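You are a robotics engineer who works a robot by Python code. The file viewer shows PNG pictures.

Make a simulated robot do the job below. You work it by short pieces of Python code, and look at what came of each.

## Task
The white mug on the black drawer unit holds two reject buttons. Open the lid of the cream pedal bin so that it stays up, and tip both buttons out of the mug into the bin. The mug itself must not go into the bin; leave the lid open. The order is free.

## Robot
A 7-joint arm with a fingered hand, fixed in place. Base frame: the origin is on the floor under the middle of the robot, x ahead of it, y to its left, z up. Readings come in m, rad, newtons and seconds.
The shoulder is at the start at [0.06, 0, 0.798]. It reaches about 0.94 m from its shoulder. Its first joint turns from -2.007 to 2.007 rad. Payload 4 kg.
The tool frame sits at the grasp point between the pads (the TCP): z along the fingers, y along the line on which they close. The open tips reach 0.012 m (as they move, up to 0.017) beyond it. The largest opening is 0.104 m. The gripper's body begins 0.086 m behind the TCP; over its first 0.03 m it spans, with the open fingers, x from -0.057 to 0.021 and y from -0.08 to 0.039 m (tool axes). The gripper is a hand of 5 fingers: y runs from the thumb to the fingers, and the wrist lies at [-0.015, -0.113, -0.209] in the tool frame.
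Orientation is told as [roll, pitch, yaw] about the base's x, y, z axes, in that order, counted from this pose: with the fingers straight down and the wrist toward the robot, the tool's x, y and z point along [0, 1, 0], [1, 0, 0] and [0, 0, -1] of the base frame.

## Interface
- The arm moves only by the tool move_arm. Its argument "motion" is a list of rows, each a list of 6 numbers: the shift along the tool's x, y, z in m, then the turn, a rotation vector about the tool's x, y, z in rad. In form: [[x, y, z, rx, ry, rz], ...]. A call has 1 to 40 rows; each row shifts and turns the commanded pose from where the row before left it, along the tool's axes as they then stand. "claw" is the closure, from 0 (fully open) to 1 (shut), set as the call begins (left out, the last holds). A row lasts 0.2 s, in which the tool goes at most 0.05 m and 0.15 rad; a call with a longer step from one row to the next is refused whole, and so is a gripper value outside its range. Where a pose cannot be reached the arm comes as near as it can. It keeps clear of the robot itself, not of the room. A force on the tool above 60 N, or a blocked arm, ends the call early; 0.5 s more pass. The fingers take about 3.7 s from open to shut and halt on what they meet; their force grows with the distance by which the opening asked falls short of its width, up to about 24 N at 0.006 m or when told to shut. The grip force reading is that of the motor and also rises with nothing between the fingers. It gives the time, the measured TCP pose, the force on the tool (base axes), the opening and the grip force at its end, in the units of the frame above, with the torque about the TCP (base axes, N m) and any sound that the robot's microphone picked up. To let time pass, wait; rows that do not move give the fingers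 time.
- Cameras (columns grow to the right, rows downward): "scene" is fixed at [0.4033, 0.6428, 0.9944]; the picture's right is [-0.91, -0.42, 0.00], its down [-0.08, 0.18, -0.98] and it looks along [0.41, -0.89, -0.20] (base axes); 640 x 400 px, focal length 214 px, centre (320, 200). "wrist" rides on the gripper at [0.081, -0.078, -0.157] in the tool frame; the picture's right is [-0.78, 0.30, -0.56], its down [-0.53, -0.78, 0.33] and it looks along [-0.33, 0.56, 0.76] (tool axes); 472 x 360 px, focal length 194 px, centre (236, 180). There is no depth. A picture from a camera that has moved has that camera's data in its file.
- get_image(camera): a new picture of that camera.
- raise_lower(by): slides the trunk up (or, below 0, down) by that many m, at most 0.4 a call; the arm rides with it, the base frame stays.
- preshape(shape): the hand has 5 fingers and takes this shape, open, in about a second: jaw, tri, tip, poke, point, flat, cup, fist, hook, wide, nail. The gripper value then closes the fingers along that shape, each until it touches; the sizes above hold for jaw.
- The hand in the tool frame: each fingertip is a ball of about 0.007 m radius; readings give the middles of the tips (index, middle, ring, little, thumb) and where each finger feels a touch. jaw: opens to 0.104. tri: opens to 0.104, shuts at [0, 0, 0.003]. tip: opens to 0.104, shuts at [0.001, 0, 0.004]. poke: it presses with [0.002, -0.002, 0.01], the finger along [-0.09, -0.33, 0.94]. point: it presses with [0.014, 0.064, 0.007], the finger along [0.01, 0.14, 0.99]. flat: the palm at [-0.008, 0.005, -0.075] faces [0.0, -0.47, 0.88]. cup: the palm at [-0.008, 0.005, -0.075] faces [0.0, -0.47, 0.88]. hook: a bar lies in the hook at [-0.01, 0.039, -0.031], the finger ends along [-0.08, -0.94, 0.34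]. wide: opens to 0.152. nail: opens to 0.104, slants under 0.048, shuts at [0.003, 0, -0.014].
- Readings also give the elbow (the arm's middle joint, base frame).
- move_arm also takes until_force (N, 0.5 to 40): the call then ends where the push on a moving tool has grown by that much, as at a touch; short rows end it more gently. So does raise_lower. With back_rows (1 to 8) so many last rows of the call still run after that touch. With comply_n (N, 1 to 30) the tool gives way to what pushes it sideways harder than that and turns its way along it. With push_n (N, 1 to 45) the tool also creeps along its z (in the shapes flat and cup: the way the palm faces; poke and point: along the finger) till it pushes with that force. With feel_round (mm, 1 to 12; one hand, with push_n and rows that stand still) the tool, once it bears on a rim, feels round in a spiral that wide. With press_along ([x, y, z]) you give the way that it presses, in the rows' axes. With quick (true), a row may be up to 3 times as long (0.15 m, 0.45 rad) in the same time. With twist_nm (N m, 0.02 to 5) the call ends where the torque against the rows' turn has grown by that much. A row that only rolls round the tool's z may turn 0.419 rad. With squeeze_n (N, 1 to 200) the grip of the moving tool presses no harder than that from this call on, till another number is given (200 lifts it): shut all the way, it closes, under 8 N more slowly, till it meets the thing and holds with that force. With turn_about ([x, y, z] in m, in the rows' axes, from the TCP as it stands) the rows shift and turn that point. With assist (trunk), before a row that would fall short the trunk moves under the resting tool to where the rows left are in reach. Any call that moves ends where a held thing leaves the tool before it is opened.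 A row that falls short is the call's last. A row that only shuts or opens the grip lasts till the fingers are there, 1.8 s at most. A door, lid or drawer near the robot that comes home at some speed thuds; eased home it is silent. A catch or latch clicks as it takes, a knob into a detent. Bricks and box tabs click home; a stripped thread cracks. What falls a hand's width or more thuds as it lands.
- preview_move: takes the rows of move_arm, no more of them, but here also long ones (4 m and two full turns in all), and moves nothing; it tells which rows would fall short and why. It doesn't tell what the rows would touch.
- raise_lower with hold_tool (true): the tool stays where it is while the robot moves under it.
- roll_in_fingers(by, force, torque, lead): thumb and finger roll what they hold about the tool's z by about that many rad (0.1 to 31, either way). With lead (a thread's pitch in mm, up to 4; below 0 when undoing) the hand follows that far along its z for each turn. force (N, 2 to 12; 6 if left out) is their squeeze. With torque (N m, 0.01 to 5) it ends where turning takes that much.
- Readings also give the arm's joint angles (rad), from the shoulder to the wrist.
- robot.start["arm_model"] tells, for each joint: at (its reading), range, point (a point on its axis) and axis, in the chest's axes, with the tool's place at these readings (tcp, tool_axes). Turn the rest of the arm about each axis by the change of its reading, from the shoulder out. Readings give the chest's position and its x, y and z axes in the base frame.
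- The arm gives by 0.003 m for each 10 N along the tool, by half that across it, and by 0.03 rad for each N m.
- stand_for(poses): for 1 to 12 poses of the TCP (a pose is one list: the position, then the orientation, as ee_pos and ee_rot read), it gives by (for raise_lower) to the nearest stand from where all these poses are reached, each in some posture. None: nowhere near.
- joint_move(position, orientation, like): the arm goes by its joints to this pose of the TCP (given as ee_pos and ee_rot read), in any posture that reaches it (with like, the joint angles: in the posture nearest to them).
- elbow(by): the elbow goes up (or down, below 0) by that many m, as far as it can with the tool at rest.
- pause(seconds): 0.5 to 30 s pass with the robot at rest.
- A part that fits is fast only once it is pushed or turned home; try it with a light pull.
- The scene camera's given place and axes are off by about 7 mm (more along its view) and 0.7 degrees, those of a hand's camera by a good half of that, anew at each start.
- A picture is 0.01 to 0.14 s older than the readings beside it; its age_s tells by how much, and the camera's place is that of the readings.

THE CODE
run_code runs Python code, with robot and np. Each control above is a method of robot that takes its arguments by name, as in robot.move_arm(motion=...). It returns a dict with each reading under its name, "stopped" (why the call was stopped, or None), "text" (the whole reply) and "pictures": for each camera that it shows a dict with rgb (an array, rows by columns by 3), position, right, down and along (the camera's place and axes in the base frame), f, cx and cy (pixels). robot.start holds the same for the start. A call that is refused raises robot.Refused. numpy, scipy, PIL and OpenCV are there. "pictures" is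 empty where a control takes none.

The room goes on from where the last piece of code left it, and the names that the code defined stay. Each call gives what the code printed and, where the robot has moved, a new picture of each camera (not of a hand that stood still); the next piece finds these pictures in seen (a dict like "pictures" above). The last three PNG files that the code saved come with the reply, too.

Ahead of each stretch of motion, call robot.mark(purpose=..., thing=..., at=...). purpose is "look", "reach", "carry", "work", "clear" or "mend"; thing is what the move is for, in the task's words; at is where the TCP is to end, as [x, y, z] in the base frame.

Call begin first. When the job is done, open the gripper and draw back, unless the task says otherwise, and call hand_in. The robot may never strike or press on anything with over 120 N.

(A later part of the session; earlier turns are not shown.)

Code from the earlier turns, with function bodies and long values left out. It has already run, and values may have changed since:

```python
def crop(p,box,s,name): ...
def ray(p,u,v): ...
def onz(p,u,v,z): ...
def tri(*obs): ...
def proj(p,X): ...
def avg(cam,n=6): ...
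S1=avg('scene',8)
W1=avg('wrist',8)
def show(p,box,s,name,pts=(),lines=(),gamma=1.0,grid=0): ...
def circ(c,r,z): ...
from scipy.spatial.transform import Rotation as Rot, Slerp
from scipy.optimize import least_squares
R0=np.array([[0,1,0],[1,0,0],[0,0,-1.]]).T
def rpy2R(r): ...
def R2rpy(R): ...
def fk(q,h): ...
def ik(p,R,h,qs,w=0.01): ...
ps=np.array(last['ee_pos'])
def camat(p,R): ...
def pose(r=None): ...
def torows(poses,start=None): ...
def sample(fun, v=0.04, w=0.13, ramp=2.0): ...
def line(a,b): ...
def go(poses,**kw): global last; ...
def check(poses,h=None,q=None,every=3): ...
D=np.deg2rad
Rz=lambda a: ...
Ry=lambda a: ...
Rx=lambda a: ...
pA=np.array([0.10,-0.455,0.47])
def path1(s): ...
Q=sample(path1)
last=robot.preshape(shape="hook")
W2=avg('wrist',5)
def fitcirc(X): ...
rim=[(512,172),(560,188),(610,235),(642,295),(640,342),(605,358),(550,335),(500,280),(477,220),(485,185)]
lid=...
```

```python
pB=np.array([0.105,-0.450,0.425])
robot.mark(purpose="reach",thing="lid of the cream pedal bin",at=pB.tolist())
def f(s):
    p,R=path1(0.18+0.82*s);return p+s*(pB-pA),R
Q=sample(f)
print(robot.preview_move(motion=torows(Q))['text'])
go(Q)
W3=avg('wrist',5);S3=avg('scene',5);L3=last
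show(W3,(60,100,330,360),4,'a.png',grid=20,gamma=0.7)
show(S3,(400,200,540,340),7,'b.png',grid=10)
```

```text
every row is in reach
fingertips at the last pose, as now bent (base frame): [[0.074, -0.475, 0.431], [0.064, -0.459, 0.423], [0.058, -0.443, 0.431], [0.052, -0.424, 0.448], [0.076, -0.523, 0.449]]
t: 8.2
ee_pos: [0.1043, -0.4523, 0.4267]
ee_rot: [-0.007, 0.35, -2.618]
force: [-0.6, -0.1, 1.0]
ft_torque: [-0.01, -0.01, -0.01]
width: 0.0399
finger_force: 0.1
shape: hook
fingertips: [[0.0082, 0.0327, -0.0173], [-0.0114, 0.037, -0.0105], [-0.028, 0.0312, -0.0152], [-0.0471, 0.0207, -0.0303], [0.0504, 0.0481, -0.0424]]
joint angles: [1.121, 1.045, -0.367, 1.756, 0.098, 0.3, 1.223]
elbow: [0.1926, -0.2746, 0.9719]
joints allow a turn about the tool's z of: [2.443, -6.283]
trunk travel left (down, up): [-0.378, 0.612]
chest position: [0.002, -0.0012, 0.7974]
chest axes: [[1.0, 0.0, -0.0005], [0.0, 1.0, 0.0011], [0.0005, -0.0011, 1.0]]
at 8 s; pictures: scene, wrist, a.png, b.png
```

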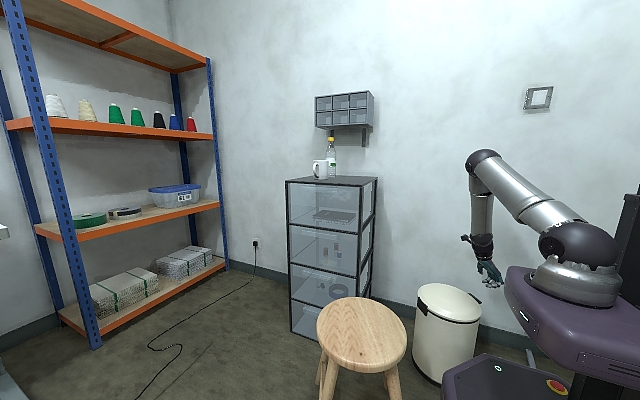

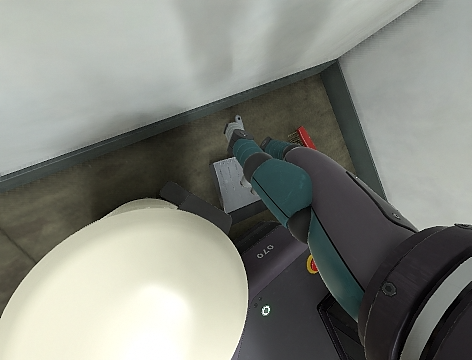

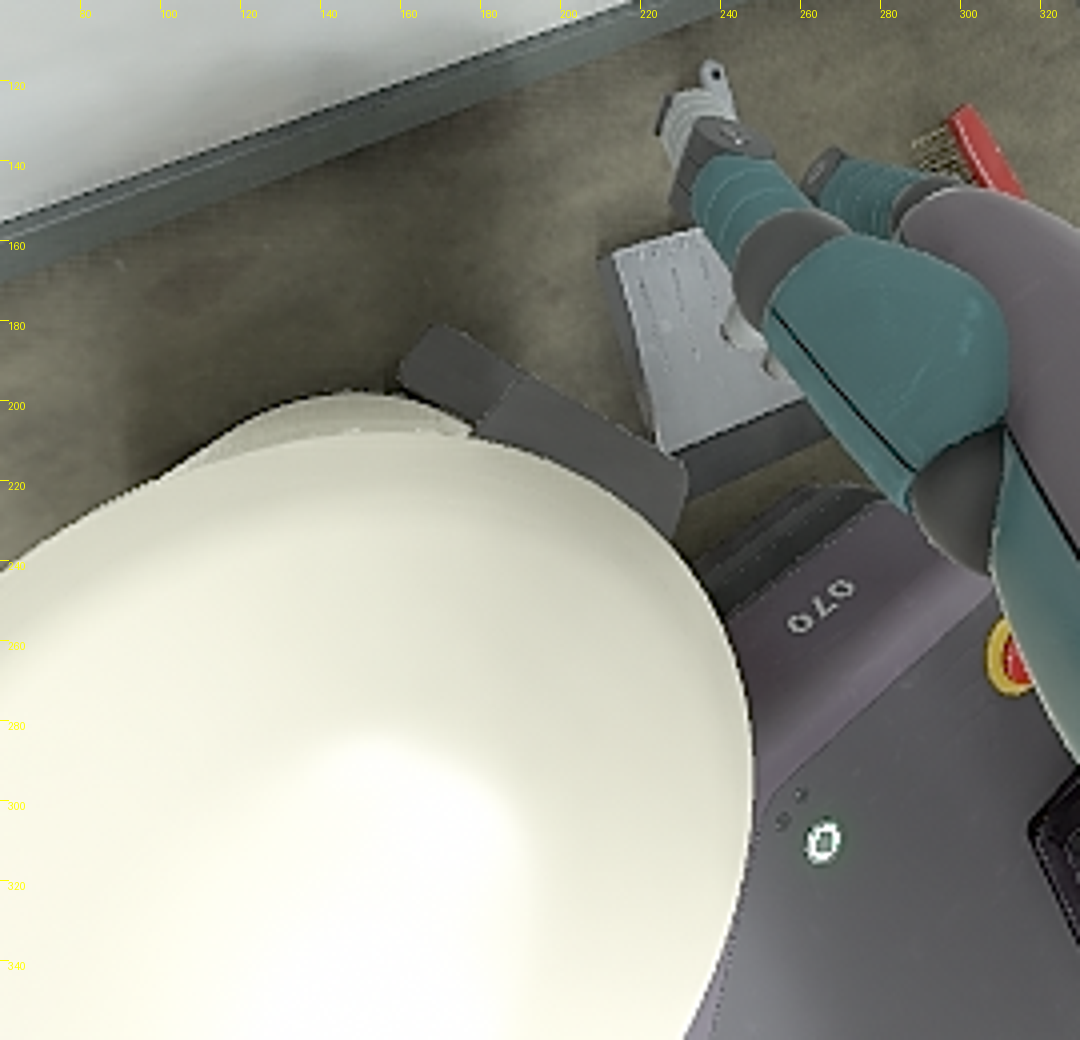

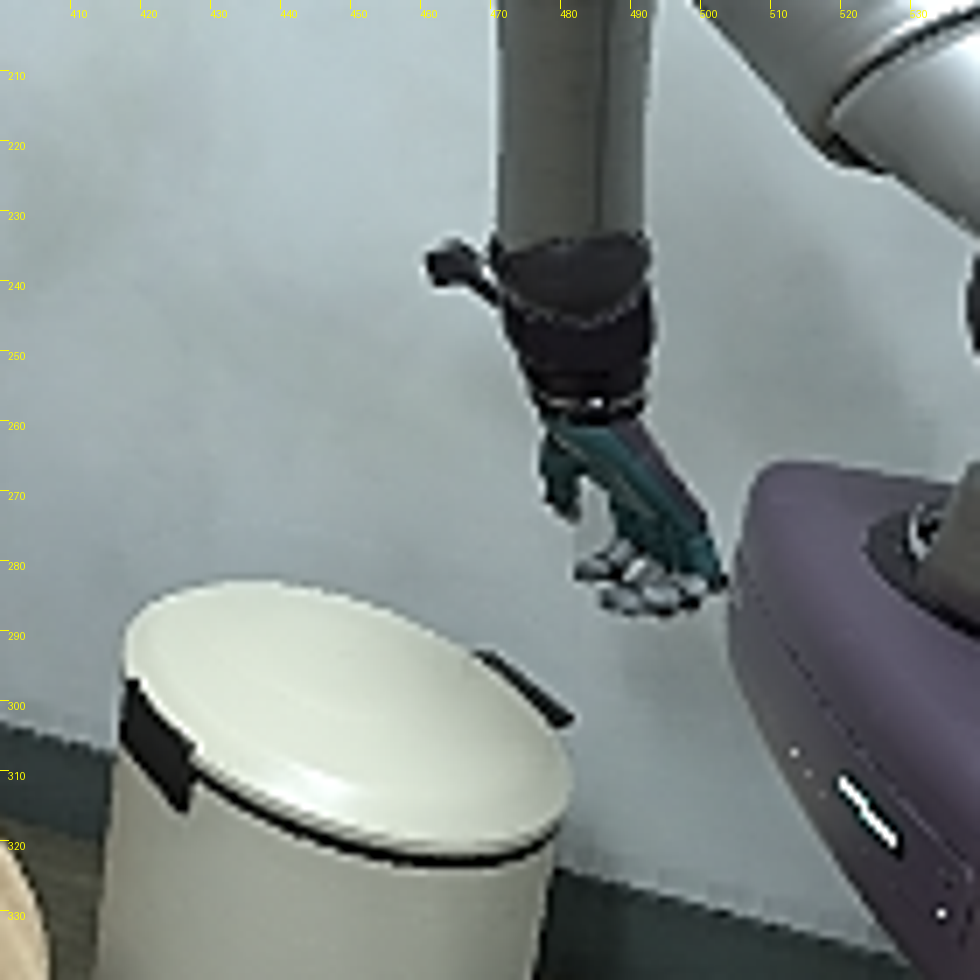

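```python
def tipsw(r): p,R=pose(r);return p+np.array(r['fingertips'])@R.T
show(S1,(360,50,440,120),12,'a.png',pts=[tipsw(robot.start)],grid=10)
show(S3,(460,260,520,310),16,'b.png',pts=[tipsw(L3)],grid=10)
show(W3,(160,170,270,250),9,'c.png',pts=[tipsw(L3)],grid=10,gamma=0.6)
print(tri((S1,469.8,292.9),(W3,190,193),(W2,130+545/7,220+625/7)),tri((S1,482.1,302.4),(W3,232,215.7),(W2,130+462/7,220+705/7)))
print(tri((S1,469.8,292.9),(W3,190,193)),tri((S1,482.1,302.4),(W3,232,215.7)))
```

```text
(array([ 0.1215, -0.4831,  0.354 ]), [0.0116, 0.0027, 0.0103]) (array([ 0.0872, -0.428 ,  0.3529]), [0.0093, 0.0037, 0.0063])
(array([ 0.1261, -0.4859,  0.3532]), [0.0067, 0.0067]) (array([ 0.0901, -0.43  ,  0.3529]), [0.0063, 0.0063])
at 8 s; pictures: a.png, b.png, c.png
```

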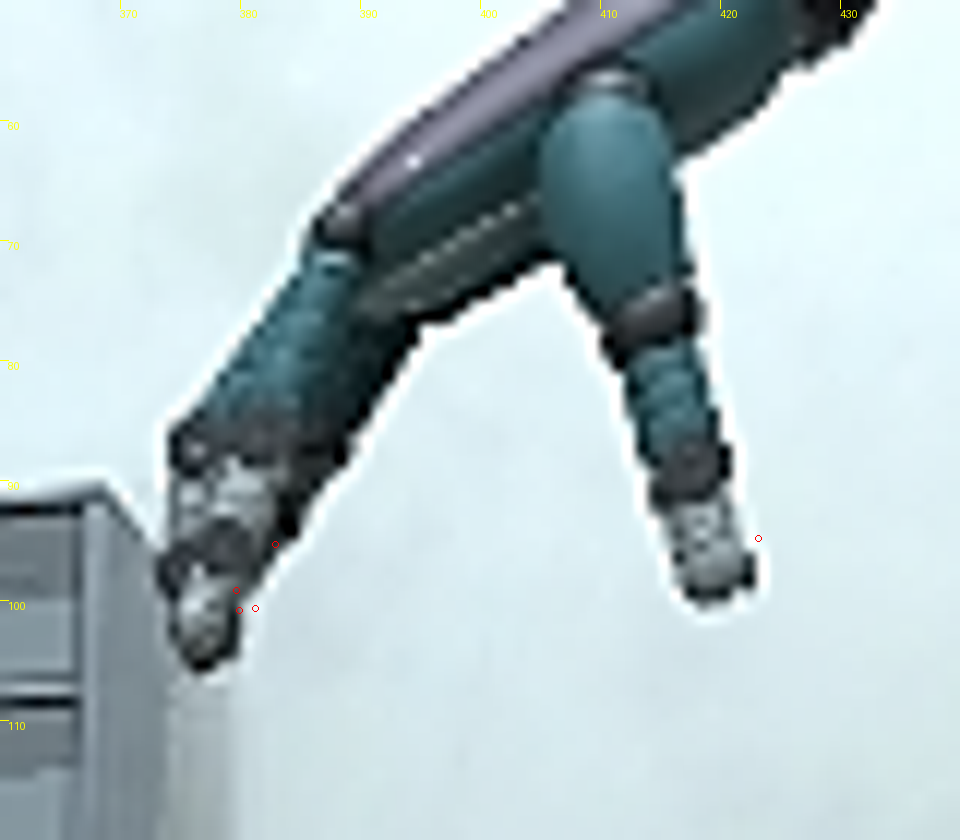

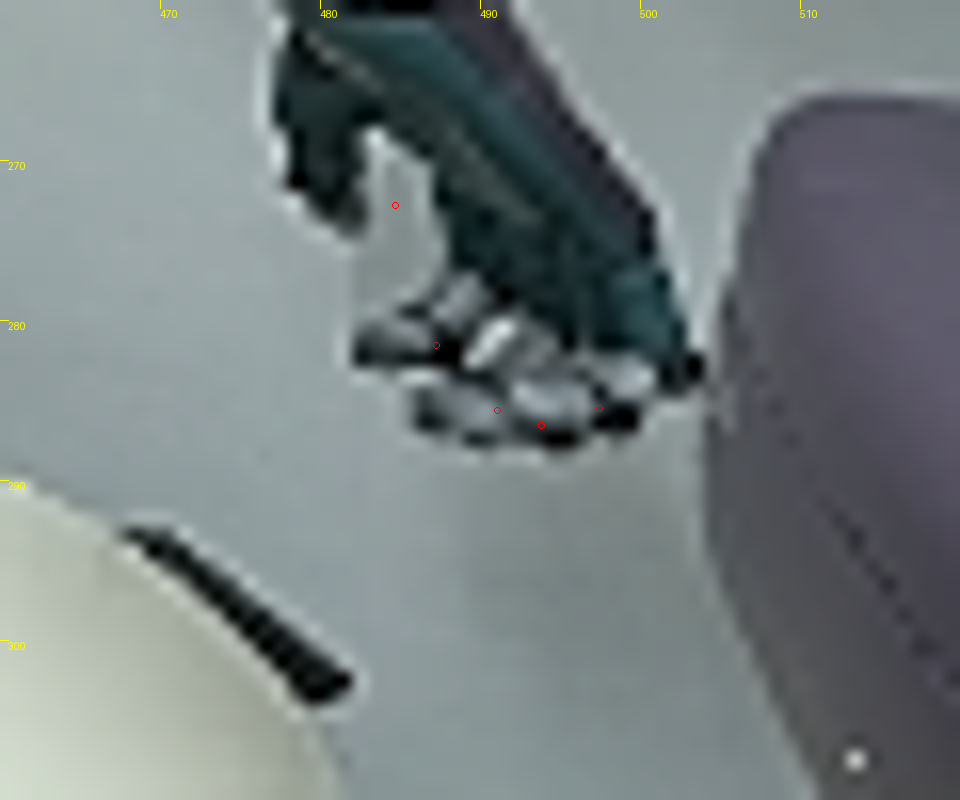

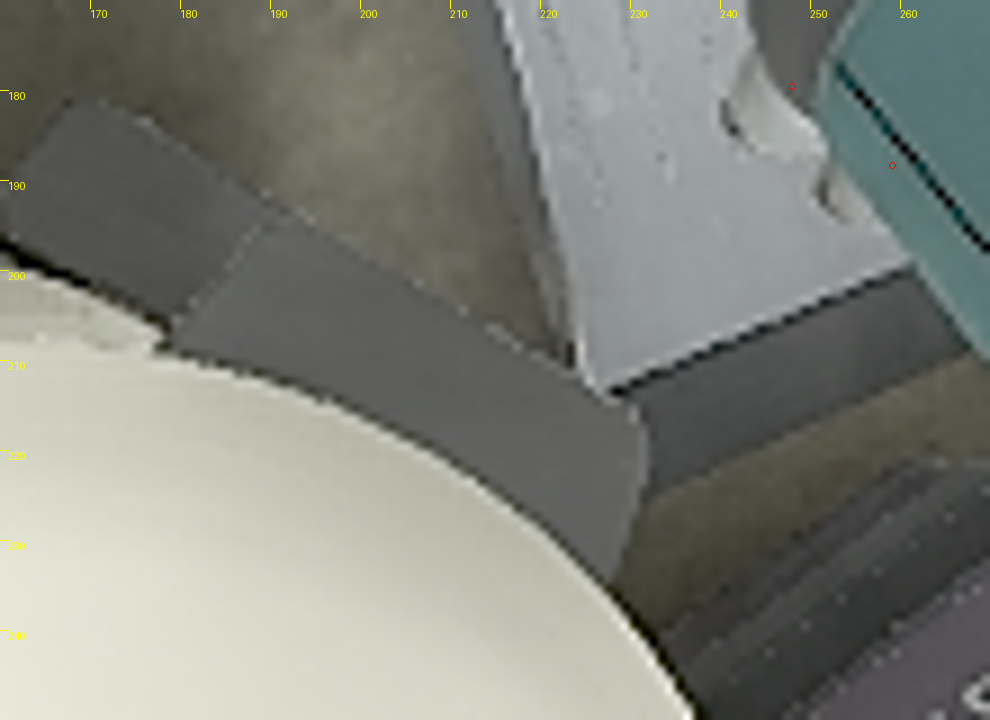

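```python
def adj(p,x):
    B=np.c_[p['right'],p['down'],p['along']];B2=B@Rot.from_rotvec(x[3:]).as_matrix()
    q=dict(p);q['position']=np.array(p['position'])+B@x[:3];q['right'],q['down'],q['along']=B2.T;return q
T0=tipsw(robot.start);T3=tipsw(L3)
known=[(S1,T0[4],419.4,97.5),(S1,T0[0],377,103),(S3,T3[3],483.8,281.6),(S3,T3[2],487.4,285.6),(S3,T3[4],481.4,273.2),(W3,T3[0],247.5,180.5)]
corr=dict(tabA=[(S1,469.8,293),(W3,189.8,192.8),(W2,207.9,309.3)],tabB=[(S1,482.1,302.4),(W3,232.5,215.7),(W2,196,320.7)],
 mug=[(S1,320.8,160.4),(W2,260,57.7)],cap=[(S1,331,139),(W2,326.9,45.4),(W1,364.8,179)],
 FL=[(S1,285,181),(W2,205.4,29.3),(W1,271.7,136.2)],FR=[(S1,362.1,185.4),(W2,207.9,146.9)],
 hA=[(S1,419,297.1),(W2,179,255.4),(W1,172.9,308.6)],hB=[(S1,427.4,306.4),(W2,164,265.4),(W1,155.7,314)],
 c1=[(S1,315,97.1),(W1,462.5,120.5)],c2=[(S1,315.3,126.6),(W1,390.5,148.2)],
 hole=[(W2,130+515/7,220+938/7),(W3,60+716/4,100+74/4)],pan=[(W2,130+397/7,220+758/7),(W3,60+613/4,100+252/4)],btn=[(S1,498,368.4),(W3,265.8,310.5),(W2,128.5,331.5)])
names=list(corr);X0=np.array([tri(*corr[n])[0] for n in names])
def res(x):
    cs=lambda p:adj(p,x[:6] if p['cx']==320 else x[6:12]);r=[]
    for p,X,u,v in known:r+=list((proj(cs(p),X)[0]-[u,v])/0.7)
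    for i,n in enumerate(names):
        for p,u,v in corr[n]:r+=list((proj(cs(p),x[12+3*i:15+3*i])[0]-[u,v])/0.6)
    return np.r_[r,x[:3]/0.005,x[3:6]/0.009,x[6:9]/0.003,x[9:12]/0.005]
s=least_squares(res,np.r_[np.zeros(12),X0.ravel()],loss='soft_l1');xs,xw=s.x[:6],s.x[6:12];print(xs,xw,np.abs(s.fun).max(),s.fun.std())
XX=dict(zip(names,s.x[12:].reshape(-1,3)))
for n in names:print(n,XX[n])
A=lambda p:adj(p,xs if p['cx']==320 else xw)
lid3=[(0,572),(160,480),(380,430),(500,441),(670,535),(735,650),(753,780),(735,920),(688,1035)]
for z in (0.35,0.355,0.36):print(z,fitcirc([onz(A(W3),60+a/4,100+b/4,z) for a,b in lid3]),fitcirc([onz(A(W2),130+a/7,220+b/7,z) for a,b in lid]))
```

```text
[-0.0028 -0.0017 -0.0068  0.0039  0.012   0.0037] [ 0.0005 -0.0005  0.0004  0.0019  0.0006 -0.0026] 13.25935958592522 1.6172452835809346
tabA [ 0.118  -0.4854  0.3522]
tabB [ 0.0817 -0.4288  0.3524]
mug [ 0.8444 -0.3586  0.9777]
cap [ 0.838  -0.4785  1.0911]
FL [ 0.9894 -0.2475  0.8798]
FR [ 0.605  -0.2509  0.8764]
hA [ 0.3447 -0.3458  0.3571]
hB [ 0.3109 -0.284   0.3626]
c1 [ 0.9371 -0.4908  1.3151]
c2 [ 0.9382 -0.4913  1.1632]
hole [-0.1734 -0.5834  0.0675]
pan [-0.0393 -0.4956  0.0469]
btn [ 0.0783 -0.186   0.2548]
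0.35 (array([ 0.2246, -0.3777]), np.float64(0.1286919417648761), np.float64(0.0006584239168959779)) (array([ 0.2193, -0.3869]), np.float64(0.12743239706240797), np.float64(0.0014923378082109826))
0.355 (array([ 0.2234, -0.3804]), np.float64(0.12612177872503882), np.float64(0.0006452742449542552)) (array([ 0.2203, -0.3851]), np.float64(0.12672834581531597), np.float64(0.001484092791094669))
0.36 (array([ 0.2221, -0.3831]), np.float64(0.1235516156852003), np.float64(0.0006321245730125348)) (array([ 0.2212, -0.3834]), np.float64(0.12602429456822486), np.float64(0.0014758477739783605))
at 8 s; pictures: none, as the robot has not moved
```

```python
C=np.array([0.2225,-0.382,0]);ua=211.5;U=np.array([np.cos(D(ua)),np.sin(D(ua)),0]);Z=np.array([0,0,1.])
Rh=Rz(ua)@Ry(20)@R0
tipT=np.array([0.002,0.032,-0.0165])
def hookpose(out,z):return C+U*out+Z*z-Rh@tipT,Rh
p,R=pose();t=p+R@tipT;print((t-C)@U,t[2],(t-C)@Rh[:,0])
def bez(P,Ra,Rb):
    from math import comb
    n=len(P)-1;l=line((P[0],Ra),(P[-1],Rb))
    return lambda s:(sum(comb(n,i)*s**i*(1-s)**(n-i)*np.array(P[i]) for i in range(n+1)),l(s)[1])
e=hookpose(0.133,0.328)
robot.mark(purpose="reach",thing="lid of the cream pedal bin",at=e[0].tolist())
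Q=sample(bez([p,hookpose(0.176,0.34)[0],hookpose(0.172,0.324)[0],e[0]],R,Rh),v=0.02,ramp=2)
print([(round((a+Rh@tipT-C)@U,3),round((a+Rh@tipT)[2],3)) for a,b in Q])
go(Q)
W4=avg('wrist',4);S4=avg('scene',4)
show(A(W4),(160,120,320,260),6,'a.png',pts=[tipsw(last),XX['tabA'],XX['tabB']],grid=10,gamma=0.6)
show(A(S4),(450,270,520,330),14,'b.png',pts=[tipsw(last)],grid=10)
```

```text
0.17326966337853178 0.43121338907296025 -0.0006390727069535576
[(np.float64(0.173), np.float64(0.425)), (np.float64(0.174), np.float64(0.413)), (np.float64(0.174), np.float64(0.394)), (np.float64(0.174), np.float64(0.375)), (np.float64(0.172), np.float64(0.357)), (np.float64(0.166), np.float64(0.339)), (np.float64(0.152), np.float64(0.328)), (np.float64(0.139), np.float64(0.328)), (np.float64(0.133), np.float64(0.328))]
t: 10.8
ee_pos: [0.1386, -0.4295, 0.3226]
ee_rot: [0.007, 0.343, -2.594]
force: [1.0, 0.6, 0.0]
ft_torque: [0.01, 0.02, 0.01]
width: 0.0399
finger_force: 0.0
shape: hook
fingertips: [[0.0082, 0.0327, -0.0173], [-0.0114, 0.037, -0.0105], [-0.028, 0.0312, -0.0152], [-0.0471, 0.0207, -0.0303], [0.0504, 0.0481, -0.0424]]
joint angles: [1.033, 1.316, -0.34, 1.66, 0.183, 0.148, 1.3]
elbow: [0.2334, -0.291, 0.8852]
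joints allow a turn about the tool's z of: [2.443, -6.283]
trunk travel left (down, up): [-0.378, 0.612]
chest position: [0.0021, -0.0012, 0.7974]
chest axes: [[1.0, 0.0, -0.0007], [0.0, 1.0, 0.0011], [0.0007, -0.0011, 1.0]]
at 11 s; pictures: scene, wrist, a.png, b.png
```

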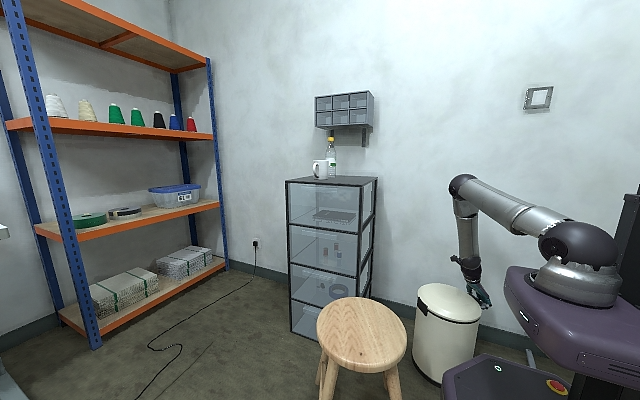

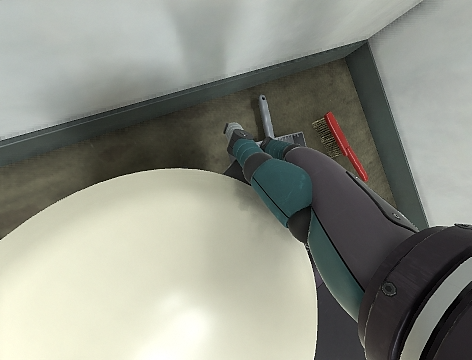

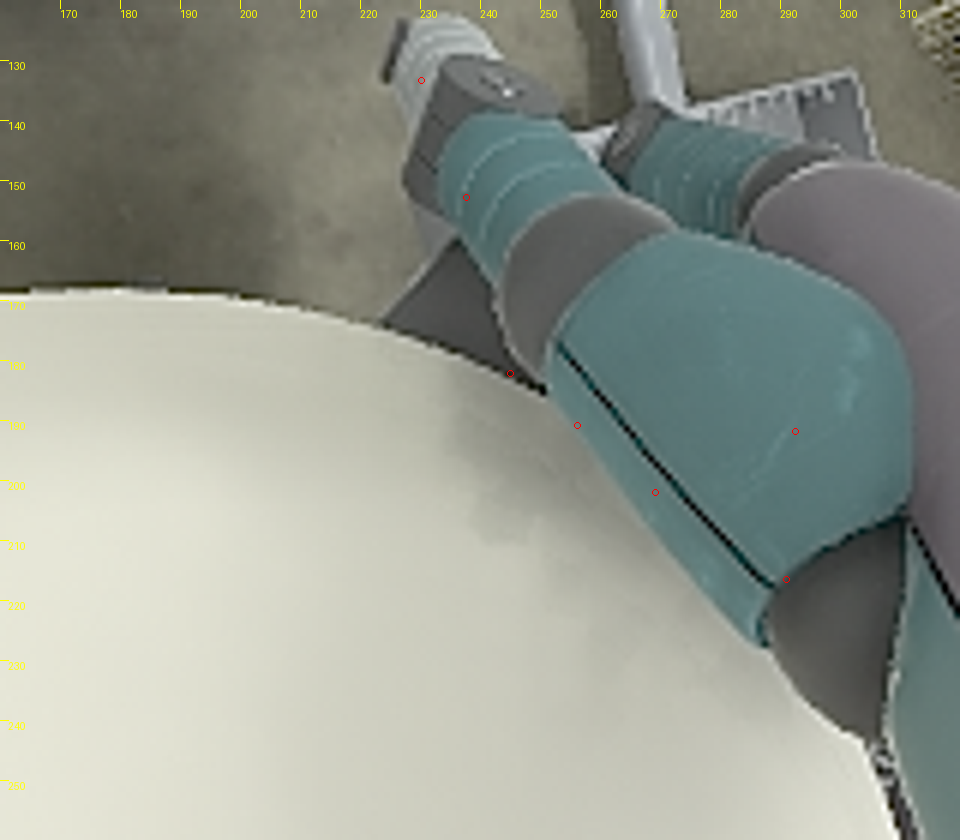

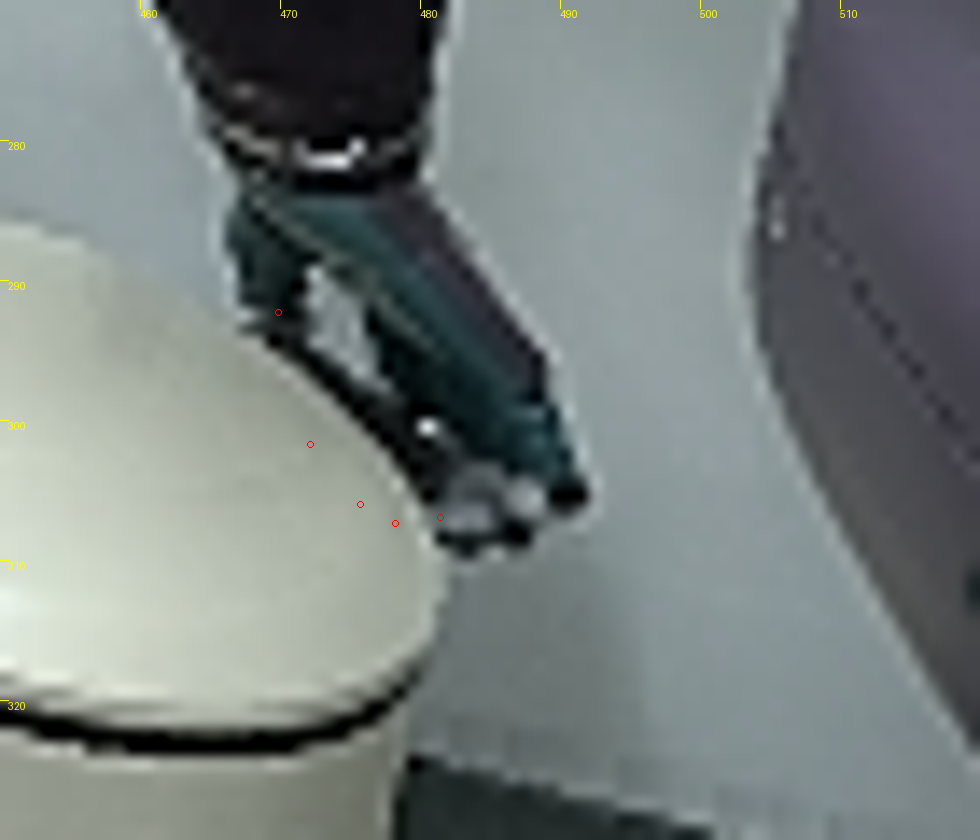

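```python
H=C-U*0.127+Z*0.353
def arc(th,r=0.258):return H+r*(U*np.cos(D(th))+Z*np.sin(D(th)))-Rh@tipT,Rh
robot.mark(purpose="work",thing="lid of the cream pedal bin",at=arc(100)[0].tolist())
Q=[arc(t,r) for t,r in [(-4.3,.2605),(-2.8,.26),(-1.2,.2595),(0.8,.259),(3.5,.258),(7,.2575),(12,.257),(18,.257),(24,.257),(30,.257),(36,.257),(42,.257),(48,.257),(52.5,.257),(55,.257)]]
print(robot.preview_move(motion=torows(Q+[arc(t) for t in range(60,111,5)]))['text'])
go(Q)
W5=avg('wrist',4);S5=avg('scene',4)
V=np.cross(Z,U)
def lidline(th):
    a=U*np.cos(D(th))+Z*np.sin(D(th));t=np.linspace(0,2*np.pi,80)
    return [H+np.outer(0.127+0.125*np.cos(t),a)+np.outer(0.125*np.sin(t),V),np.array([H+a*x+V*y for x,y in[(.247,.034),(.27,.034),(.27,-.034),(.247,-.034)]])]
show(A(W5),(60,100,330,360),4,'a.png',pts=[tipsw(last)],lines=lidline(57),gamma=0.6)
show(A(S5),(390,220,510,340),8,'b.png',pts=[tipsw(last)],lines=lidline(57))
```

```text
every row is in reach
fingertips at the last pose, as now bent (base frame): [[0.405, -0.274, 0.596], [0.394, -0.259, 0.588], [0.388, -0.242, 0.596], [0.382, -0.224, 0.614], [0.408, -0.322, 0.614]]
t: 14.4
ee_pos: [0.2321, -0.3757, 0.5598]
ee_rot: [-0.001, 0.353, -2.588]
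force: [-0.6, 0.0, -0.1]
ft_torque: [0.03, -0.01, 0.01]
width: 0.0398
finger_force: 0.1
shape: hook
fingertips: [[0.0083, 0.0338, -0.0165], [-0.0114, 0.037, -0.0105], [-0.028, 0.0312, -0.0152], [-0.0471, 0.0207, -0.0303], [0.0504, 0.0481, -0.0424]]
touch: [-, -, [-0.0283, 0.026, -0.0166], -, -]
joint angles: [0.628, 0.668, -0.527, 1.946, 0.044, 0.586, 1.497]
elbow: [0.2328, -0.1291, 1.0696]
joints allow a turn about the tool's z of: [2.443, -6.283]
trunk travel left (down, up): [-0.378, 0.612]
chest position: [0.0011, -0.0011, 0.7963]
chest axes: [[1.0, 0.0, -0.0009], [0.0, 1.0, 0.0006], [0.0009, -0.0006, 1.0]]
at 14 s; pictures: scene, wrist, a.png, b.png
```

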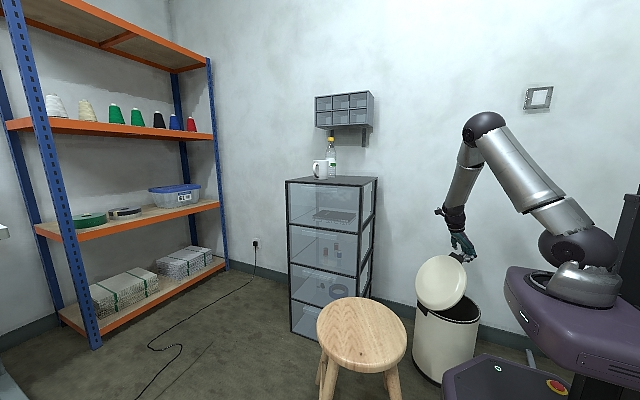

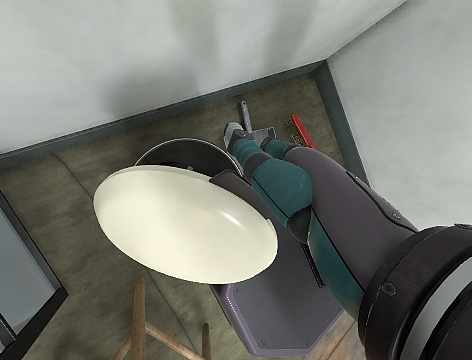

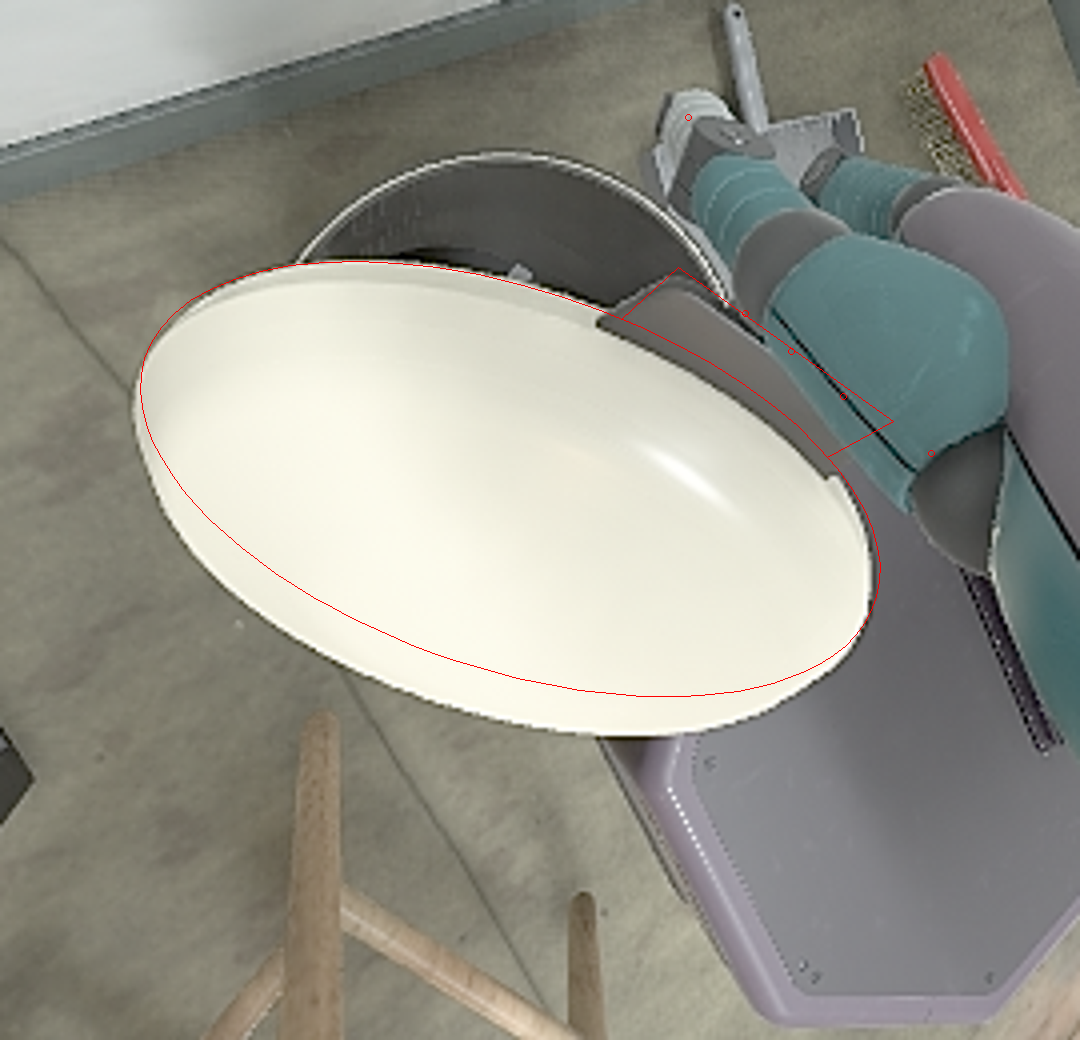

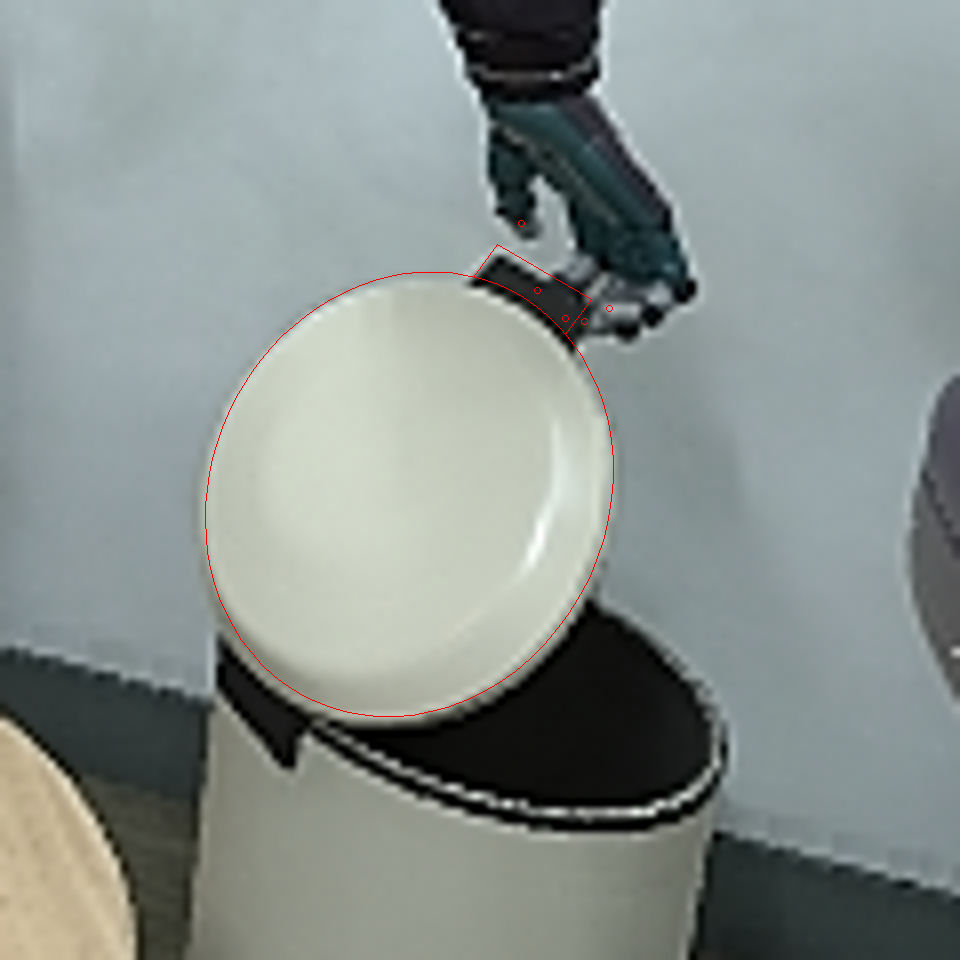

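```python
Q=[arc(t,r) for t,r in [(57.5,.256),(62,.255),(68,.254),(74,.253),(79,.2525),(83,.252),(86,.252),(88,.252),(89.5,.252),(90.5,.252)]]
go(Q)
W6=avg('wrist',4);S6=avg('scene',4)
H=C-U*0.127+Z*0.349
show(A(W6),(60,100,330,360),4,'a.png',pts=[tipsw(last)],lines=lidline(93),gamma=0.6)
show(A(S6),(390,220,510,340),8,'b.png',pts=[tipsw(last)],lines=lidline(93))
```

```text
t: 16.8
ee_pos: [0.3605, -0.2909, 0.5994]
ee_rot: [-0.003, 0.347, -2.59]
force: [-0.4, 0.7, 0.2]
ft_torque: [0.0, 0.01, 0.03]
width: 0.0398
finger_force: 0.1
shape: hook
fingertips: [[0.008, 0.0328, -0.0175], [-0.0114, 0.037, -0.0105], [-0.0284, 0.0309, -0.0149], [-0.0471, 0.0207, -0.0303], [0.0504, 0.0481, -0.0424]]
joint angles: [0.23, 0.618, -0.565, 1.866, 0.042, 0.827, 1.838]
elbow: [0.2588, -0.0469, 1.083]
joints allow a turn about the tool's z of: [2.269, -6.283]
trunk travel left (down, up): [-0.378, 0.612]
chest position: [0.0014, -0.0007, 0.7963]
chest axes: [[1.0, 0.0, -0.0013], [0.0, 1.0, 0.0001], [0.0013, -0.0001, 1.0]]
at 17 s; pictures: scene, wrist, a.png, b.png
```

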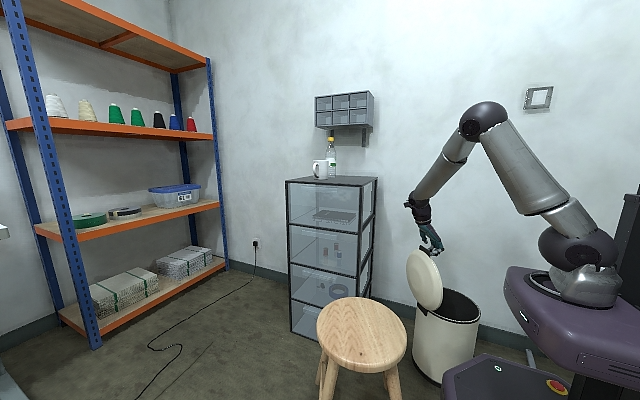

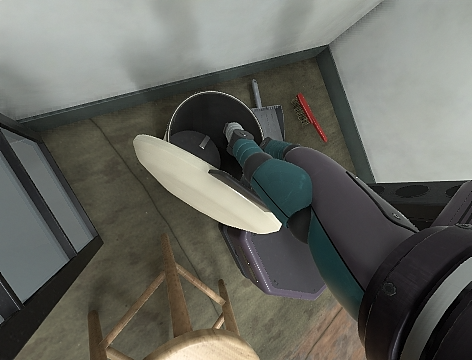

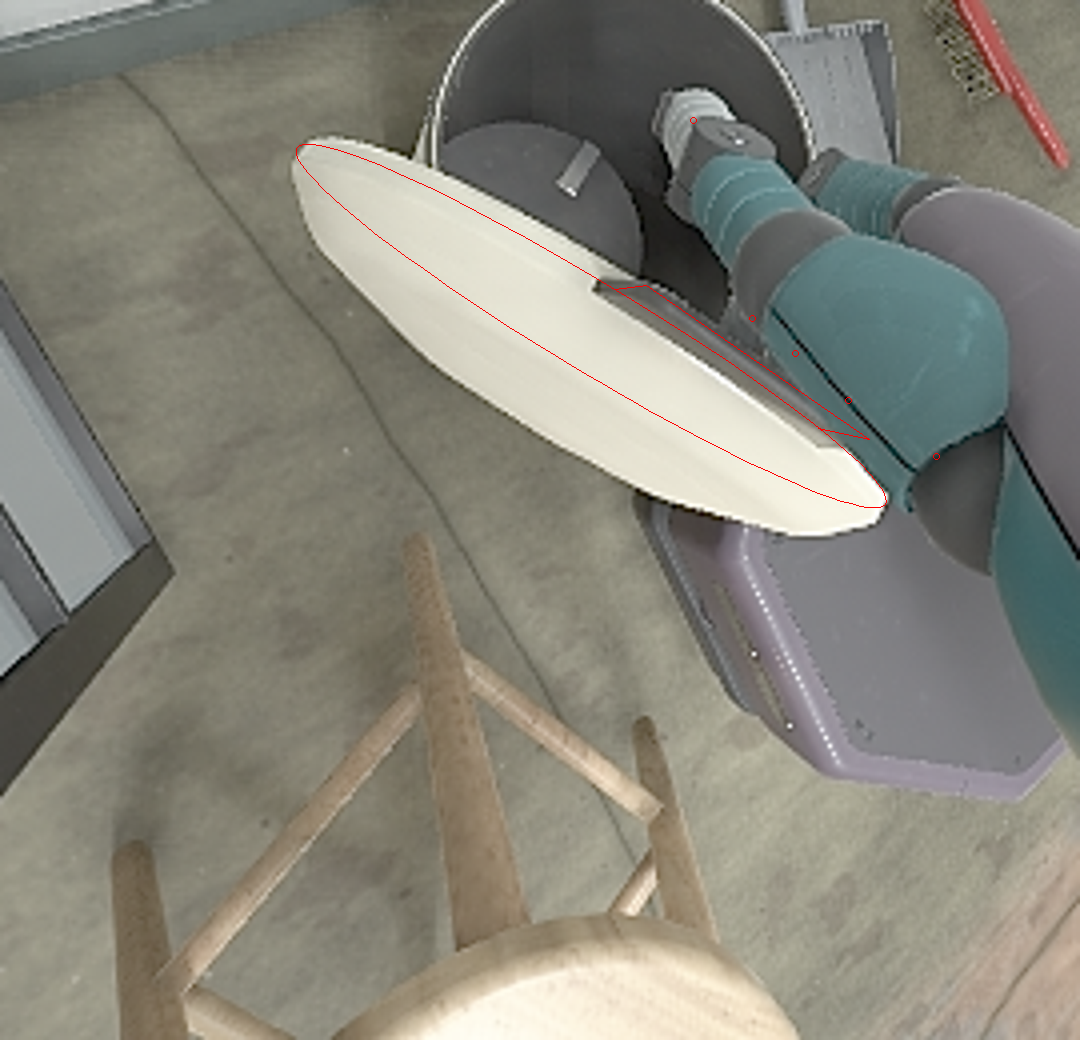

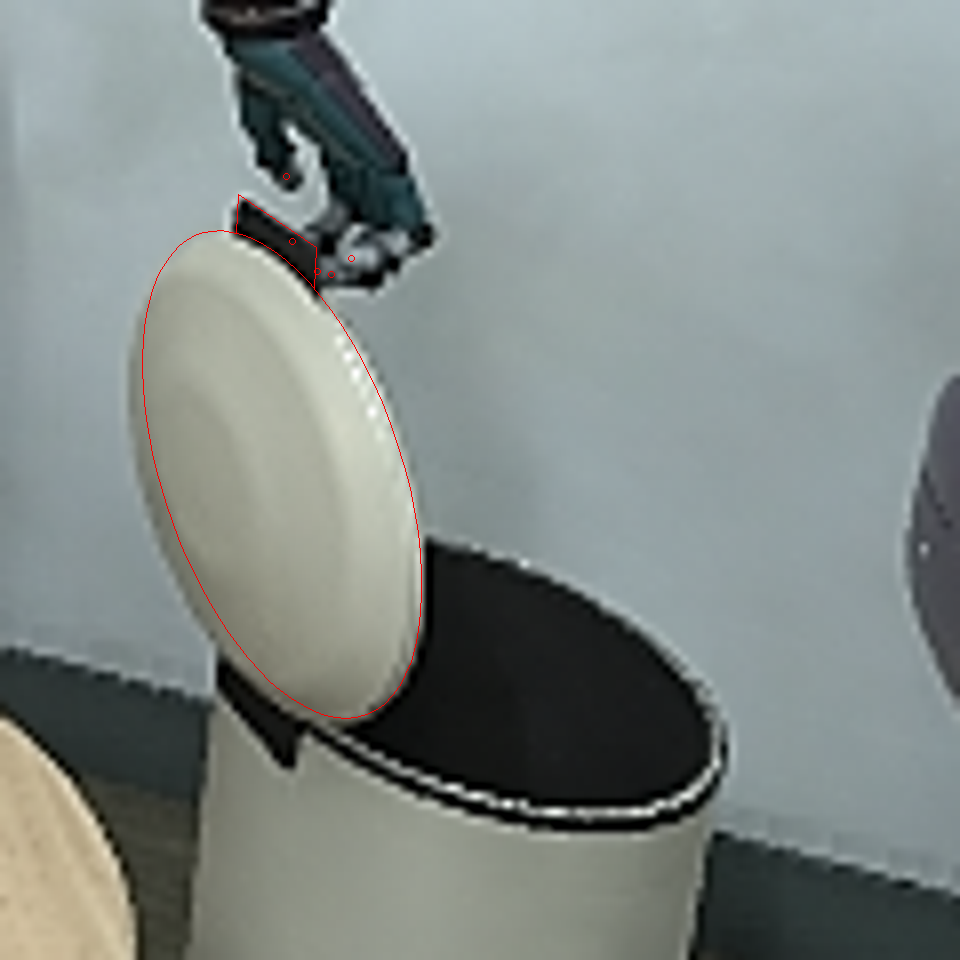

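```python
Q=[arc(t,.256) for t in np.arange(91.5,104,1.0)]
go(Q,until_force=1.8)
p,R=pose();t=p+R@tipT-H;th=np.degrees(np.arctan2(t[2],t@U));print(th)
W7=avg('wrist',4);S7=avg('scene',4)
show(A(W7),(60,100,330,360),4,'a.png',pts=[tipsw(last)],lines=lidline(th+2.5),gamma=0.6)
show(A(S7),(390,220,510,340),8,'b.png',pts=[tipsw(last)],lines=lidline(th+2.5))
```

```text
t: 18.1
ee_pos: [0.3717, -0.2878, 0.6008]
ee_rot: [-0.003, 0.347, -2.59]
force: [-1.3, -0.5, -0.5]
ft_torque: [0.03, 0.0, 0.0]
width: 0.0398
finger_force: 0.1
shape: hook
fingertips: [[0.008, 0.0328, -0.0175], [-0.0102, 0.0374, -0.0105], [-0.0279, 0.0317, -0.0164], [-0.0471, 0.0207, -0.0303], [0.0504, 0.0481, -0.0424]]
touch: [-, [-0.0059, 0.0342, -0.0041], -, -, -]
joint angles: [0.218, 0.627, -0.562, 1.843, 0.047, 0.845, 1.848]
elbow: [0.2599, -0.0446, 1.0804]
joints allow a turn about the tool's z of: [2.094, -6.283]
trunk travel left (down, up): [-0.377, 0.613]
chest position: [0.0013, -0.0007, 0.7963]
chest axes: [[1.0, 0.0, -0.0011], [0.0, 1.0, 0.0002], [0.0011, -0.0002, 1.0]]
stopped in row 4: the force on the tool changed by as much as was asked; the commanded pose now lies on the row's line, as far along as the tool got
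93.06601489139283
at 18 s; pictures: scene, wrist, a.png, b.png
```

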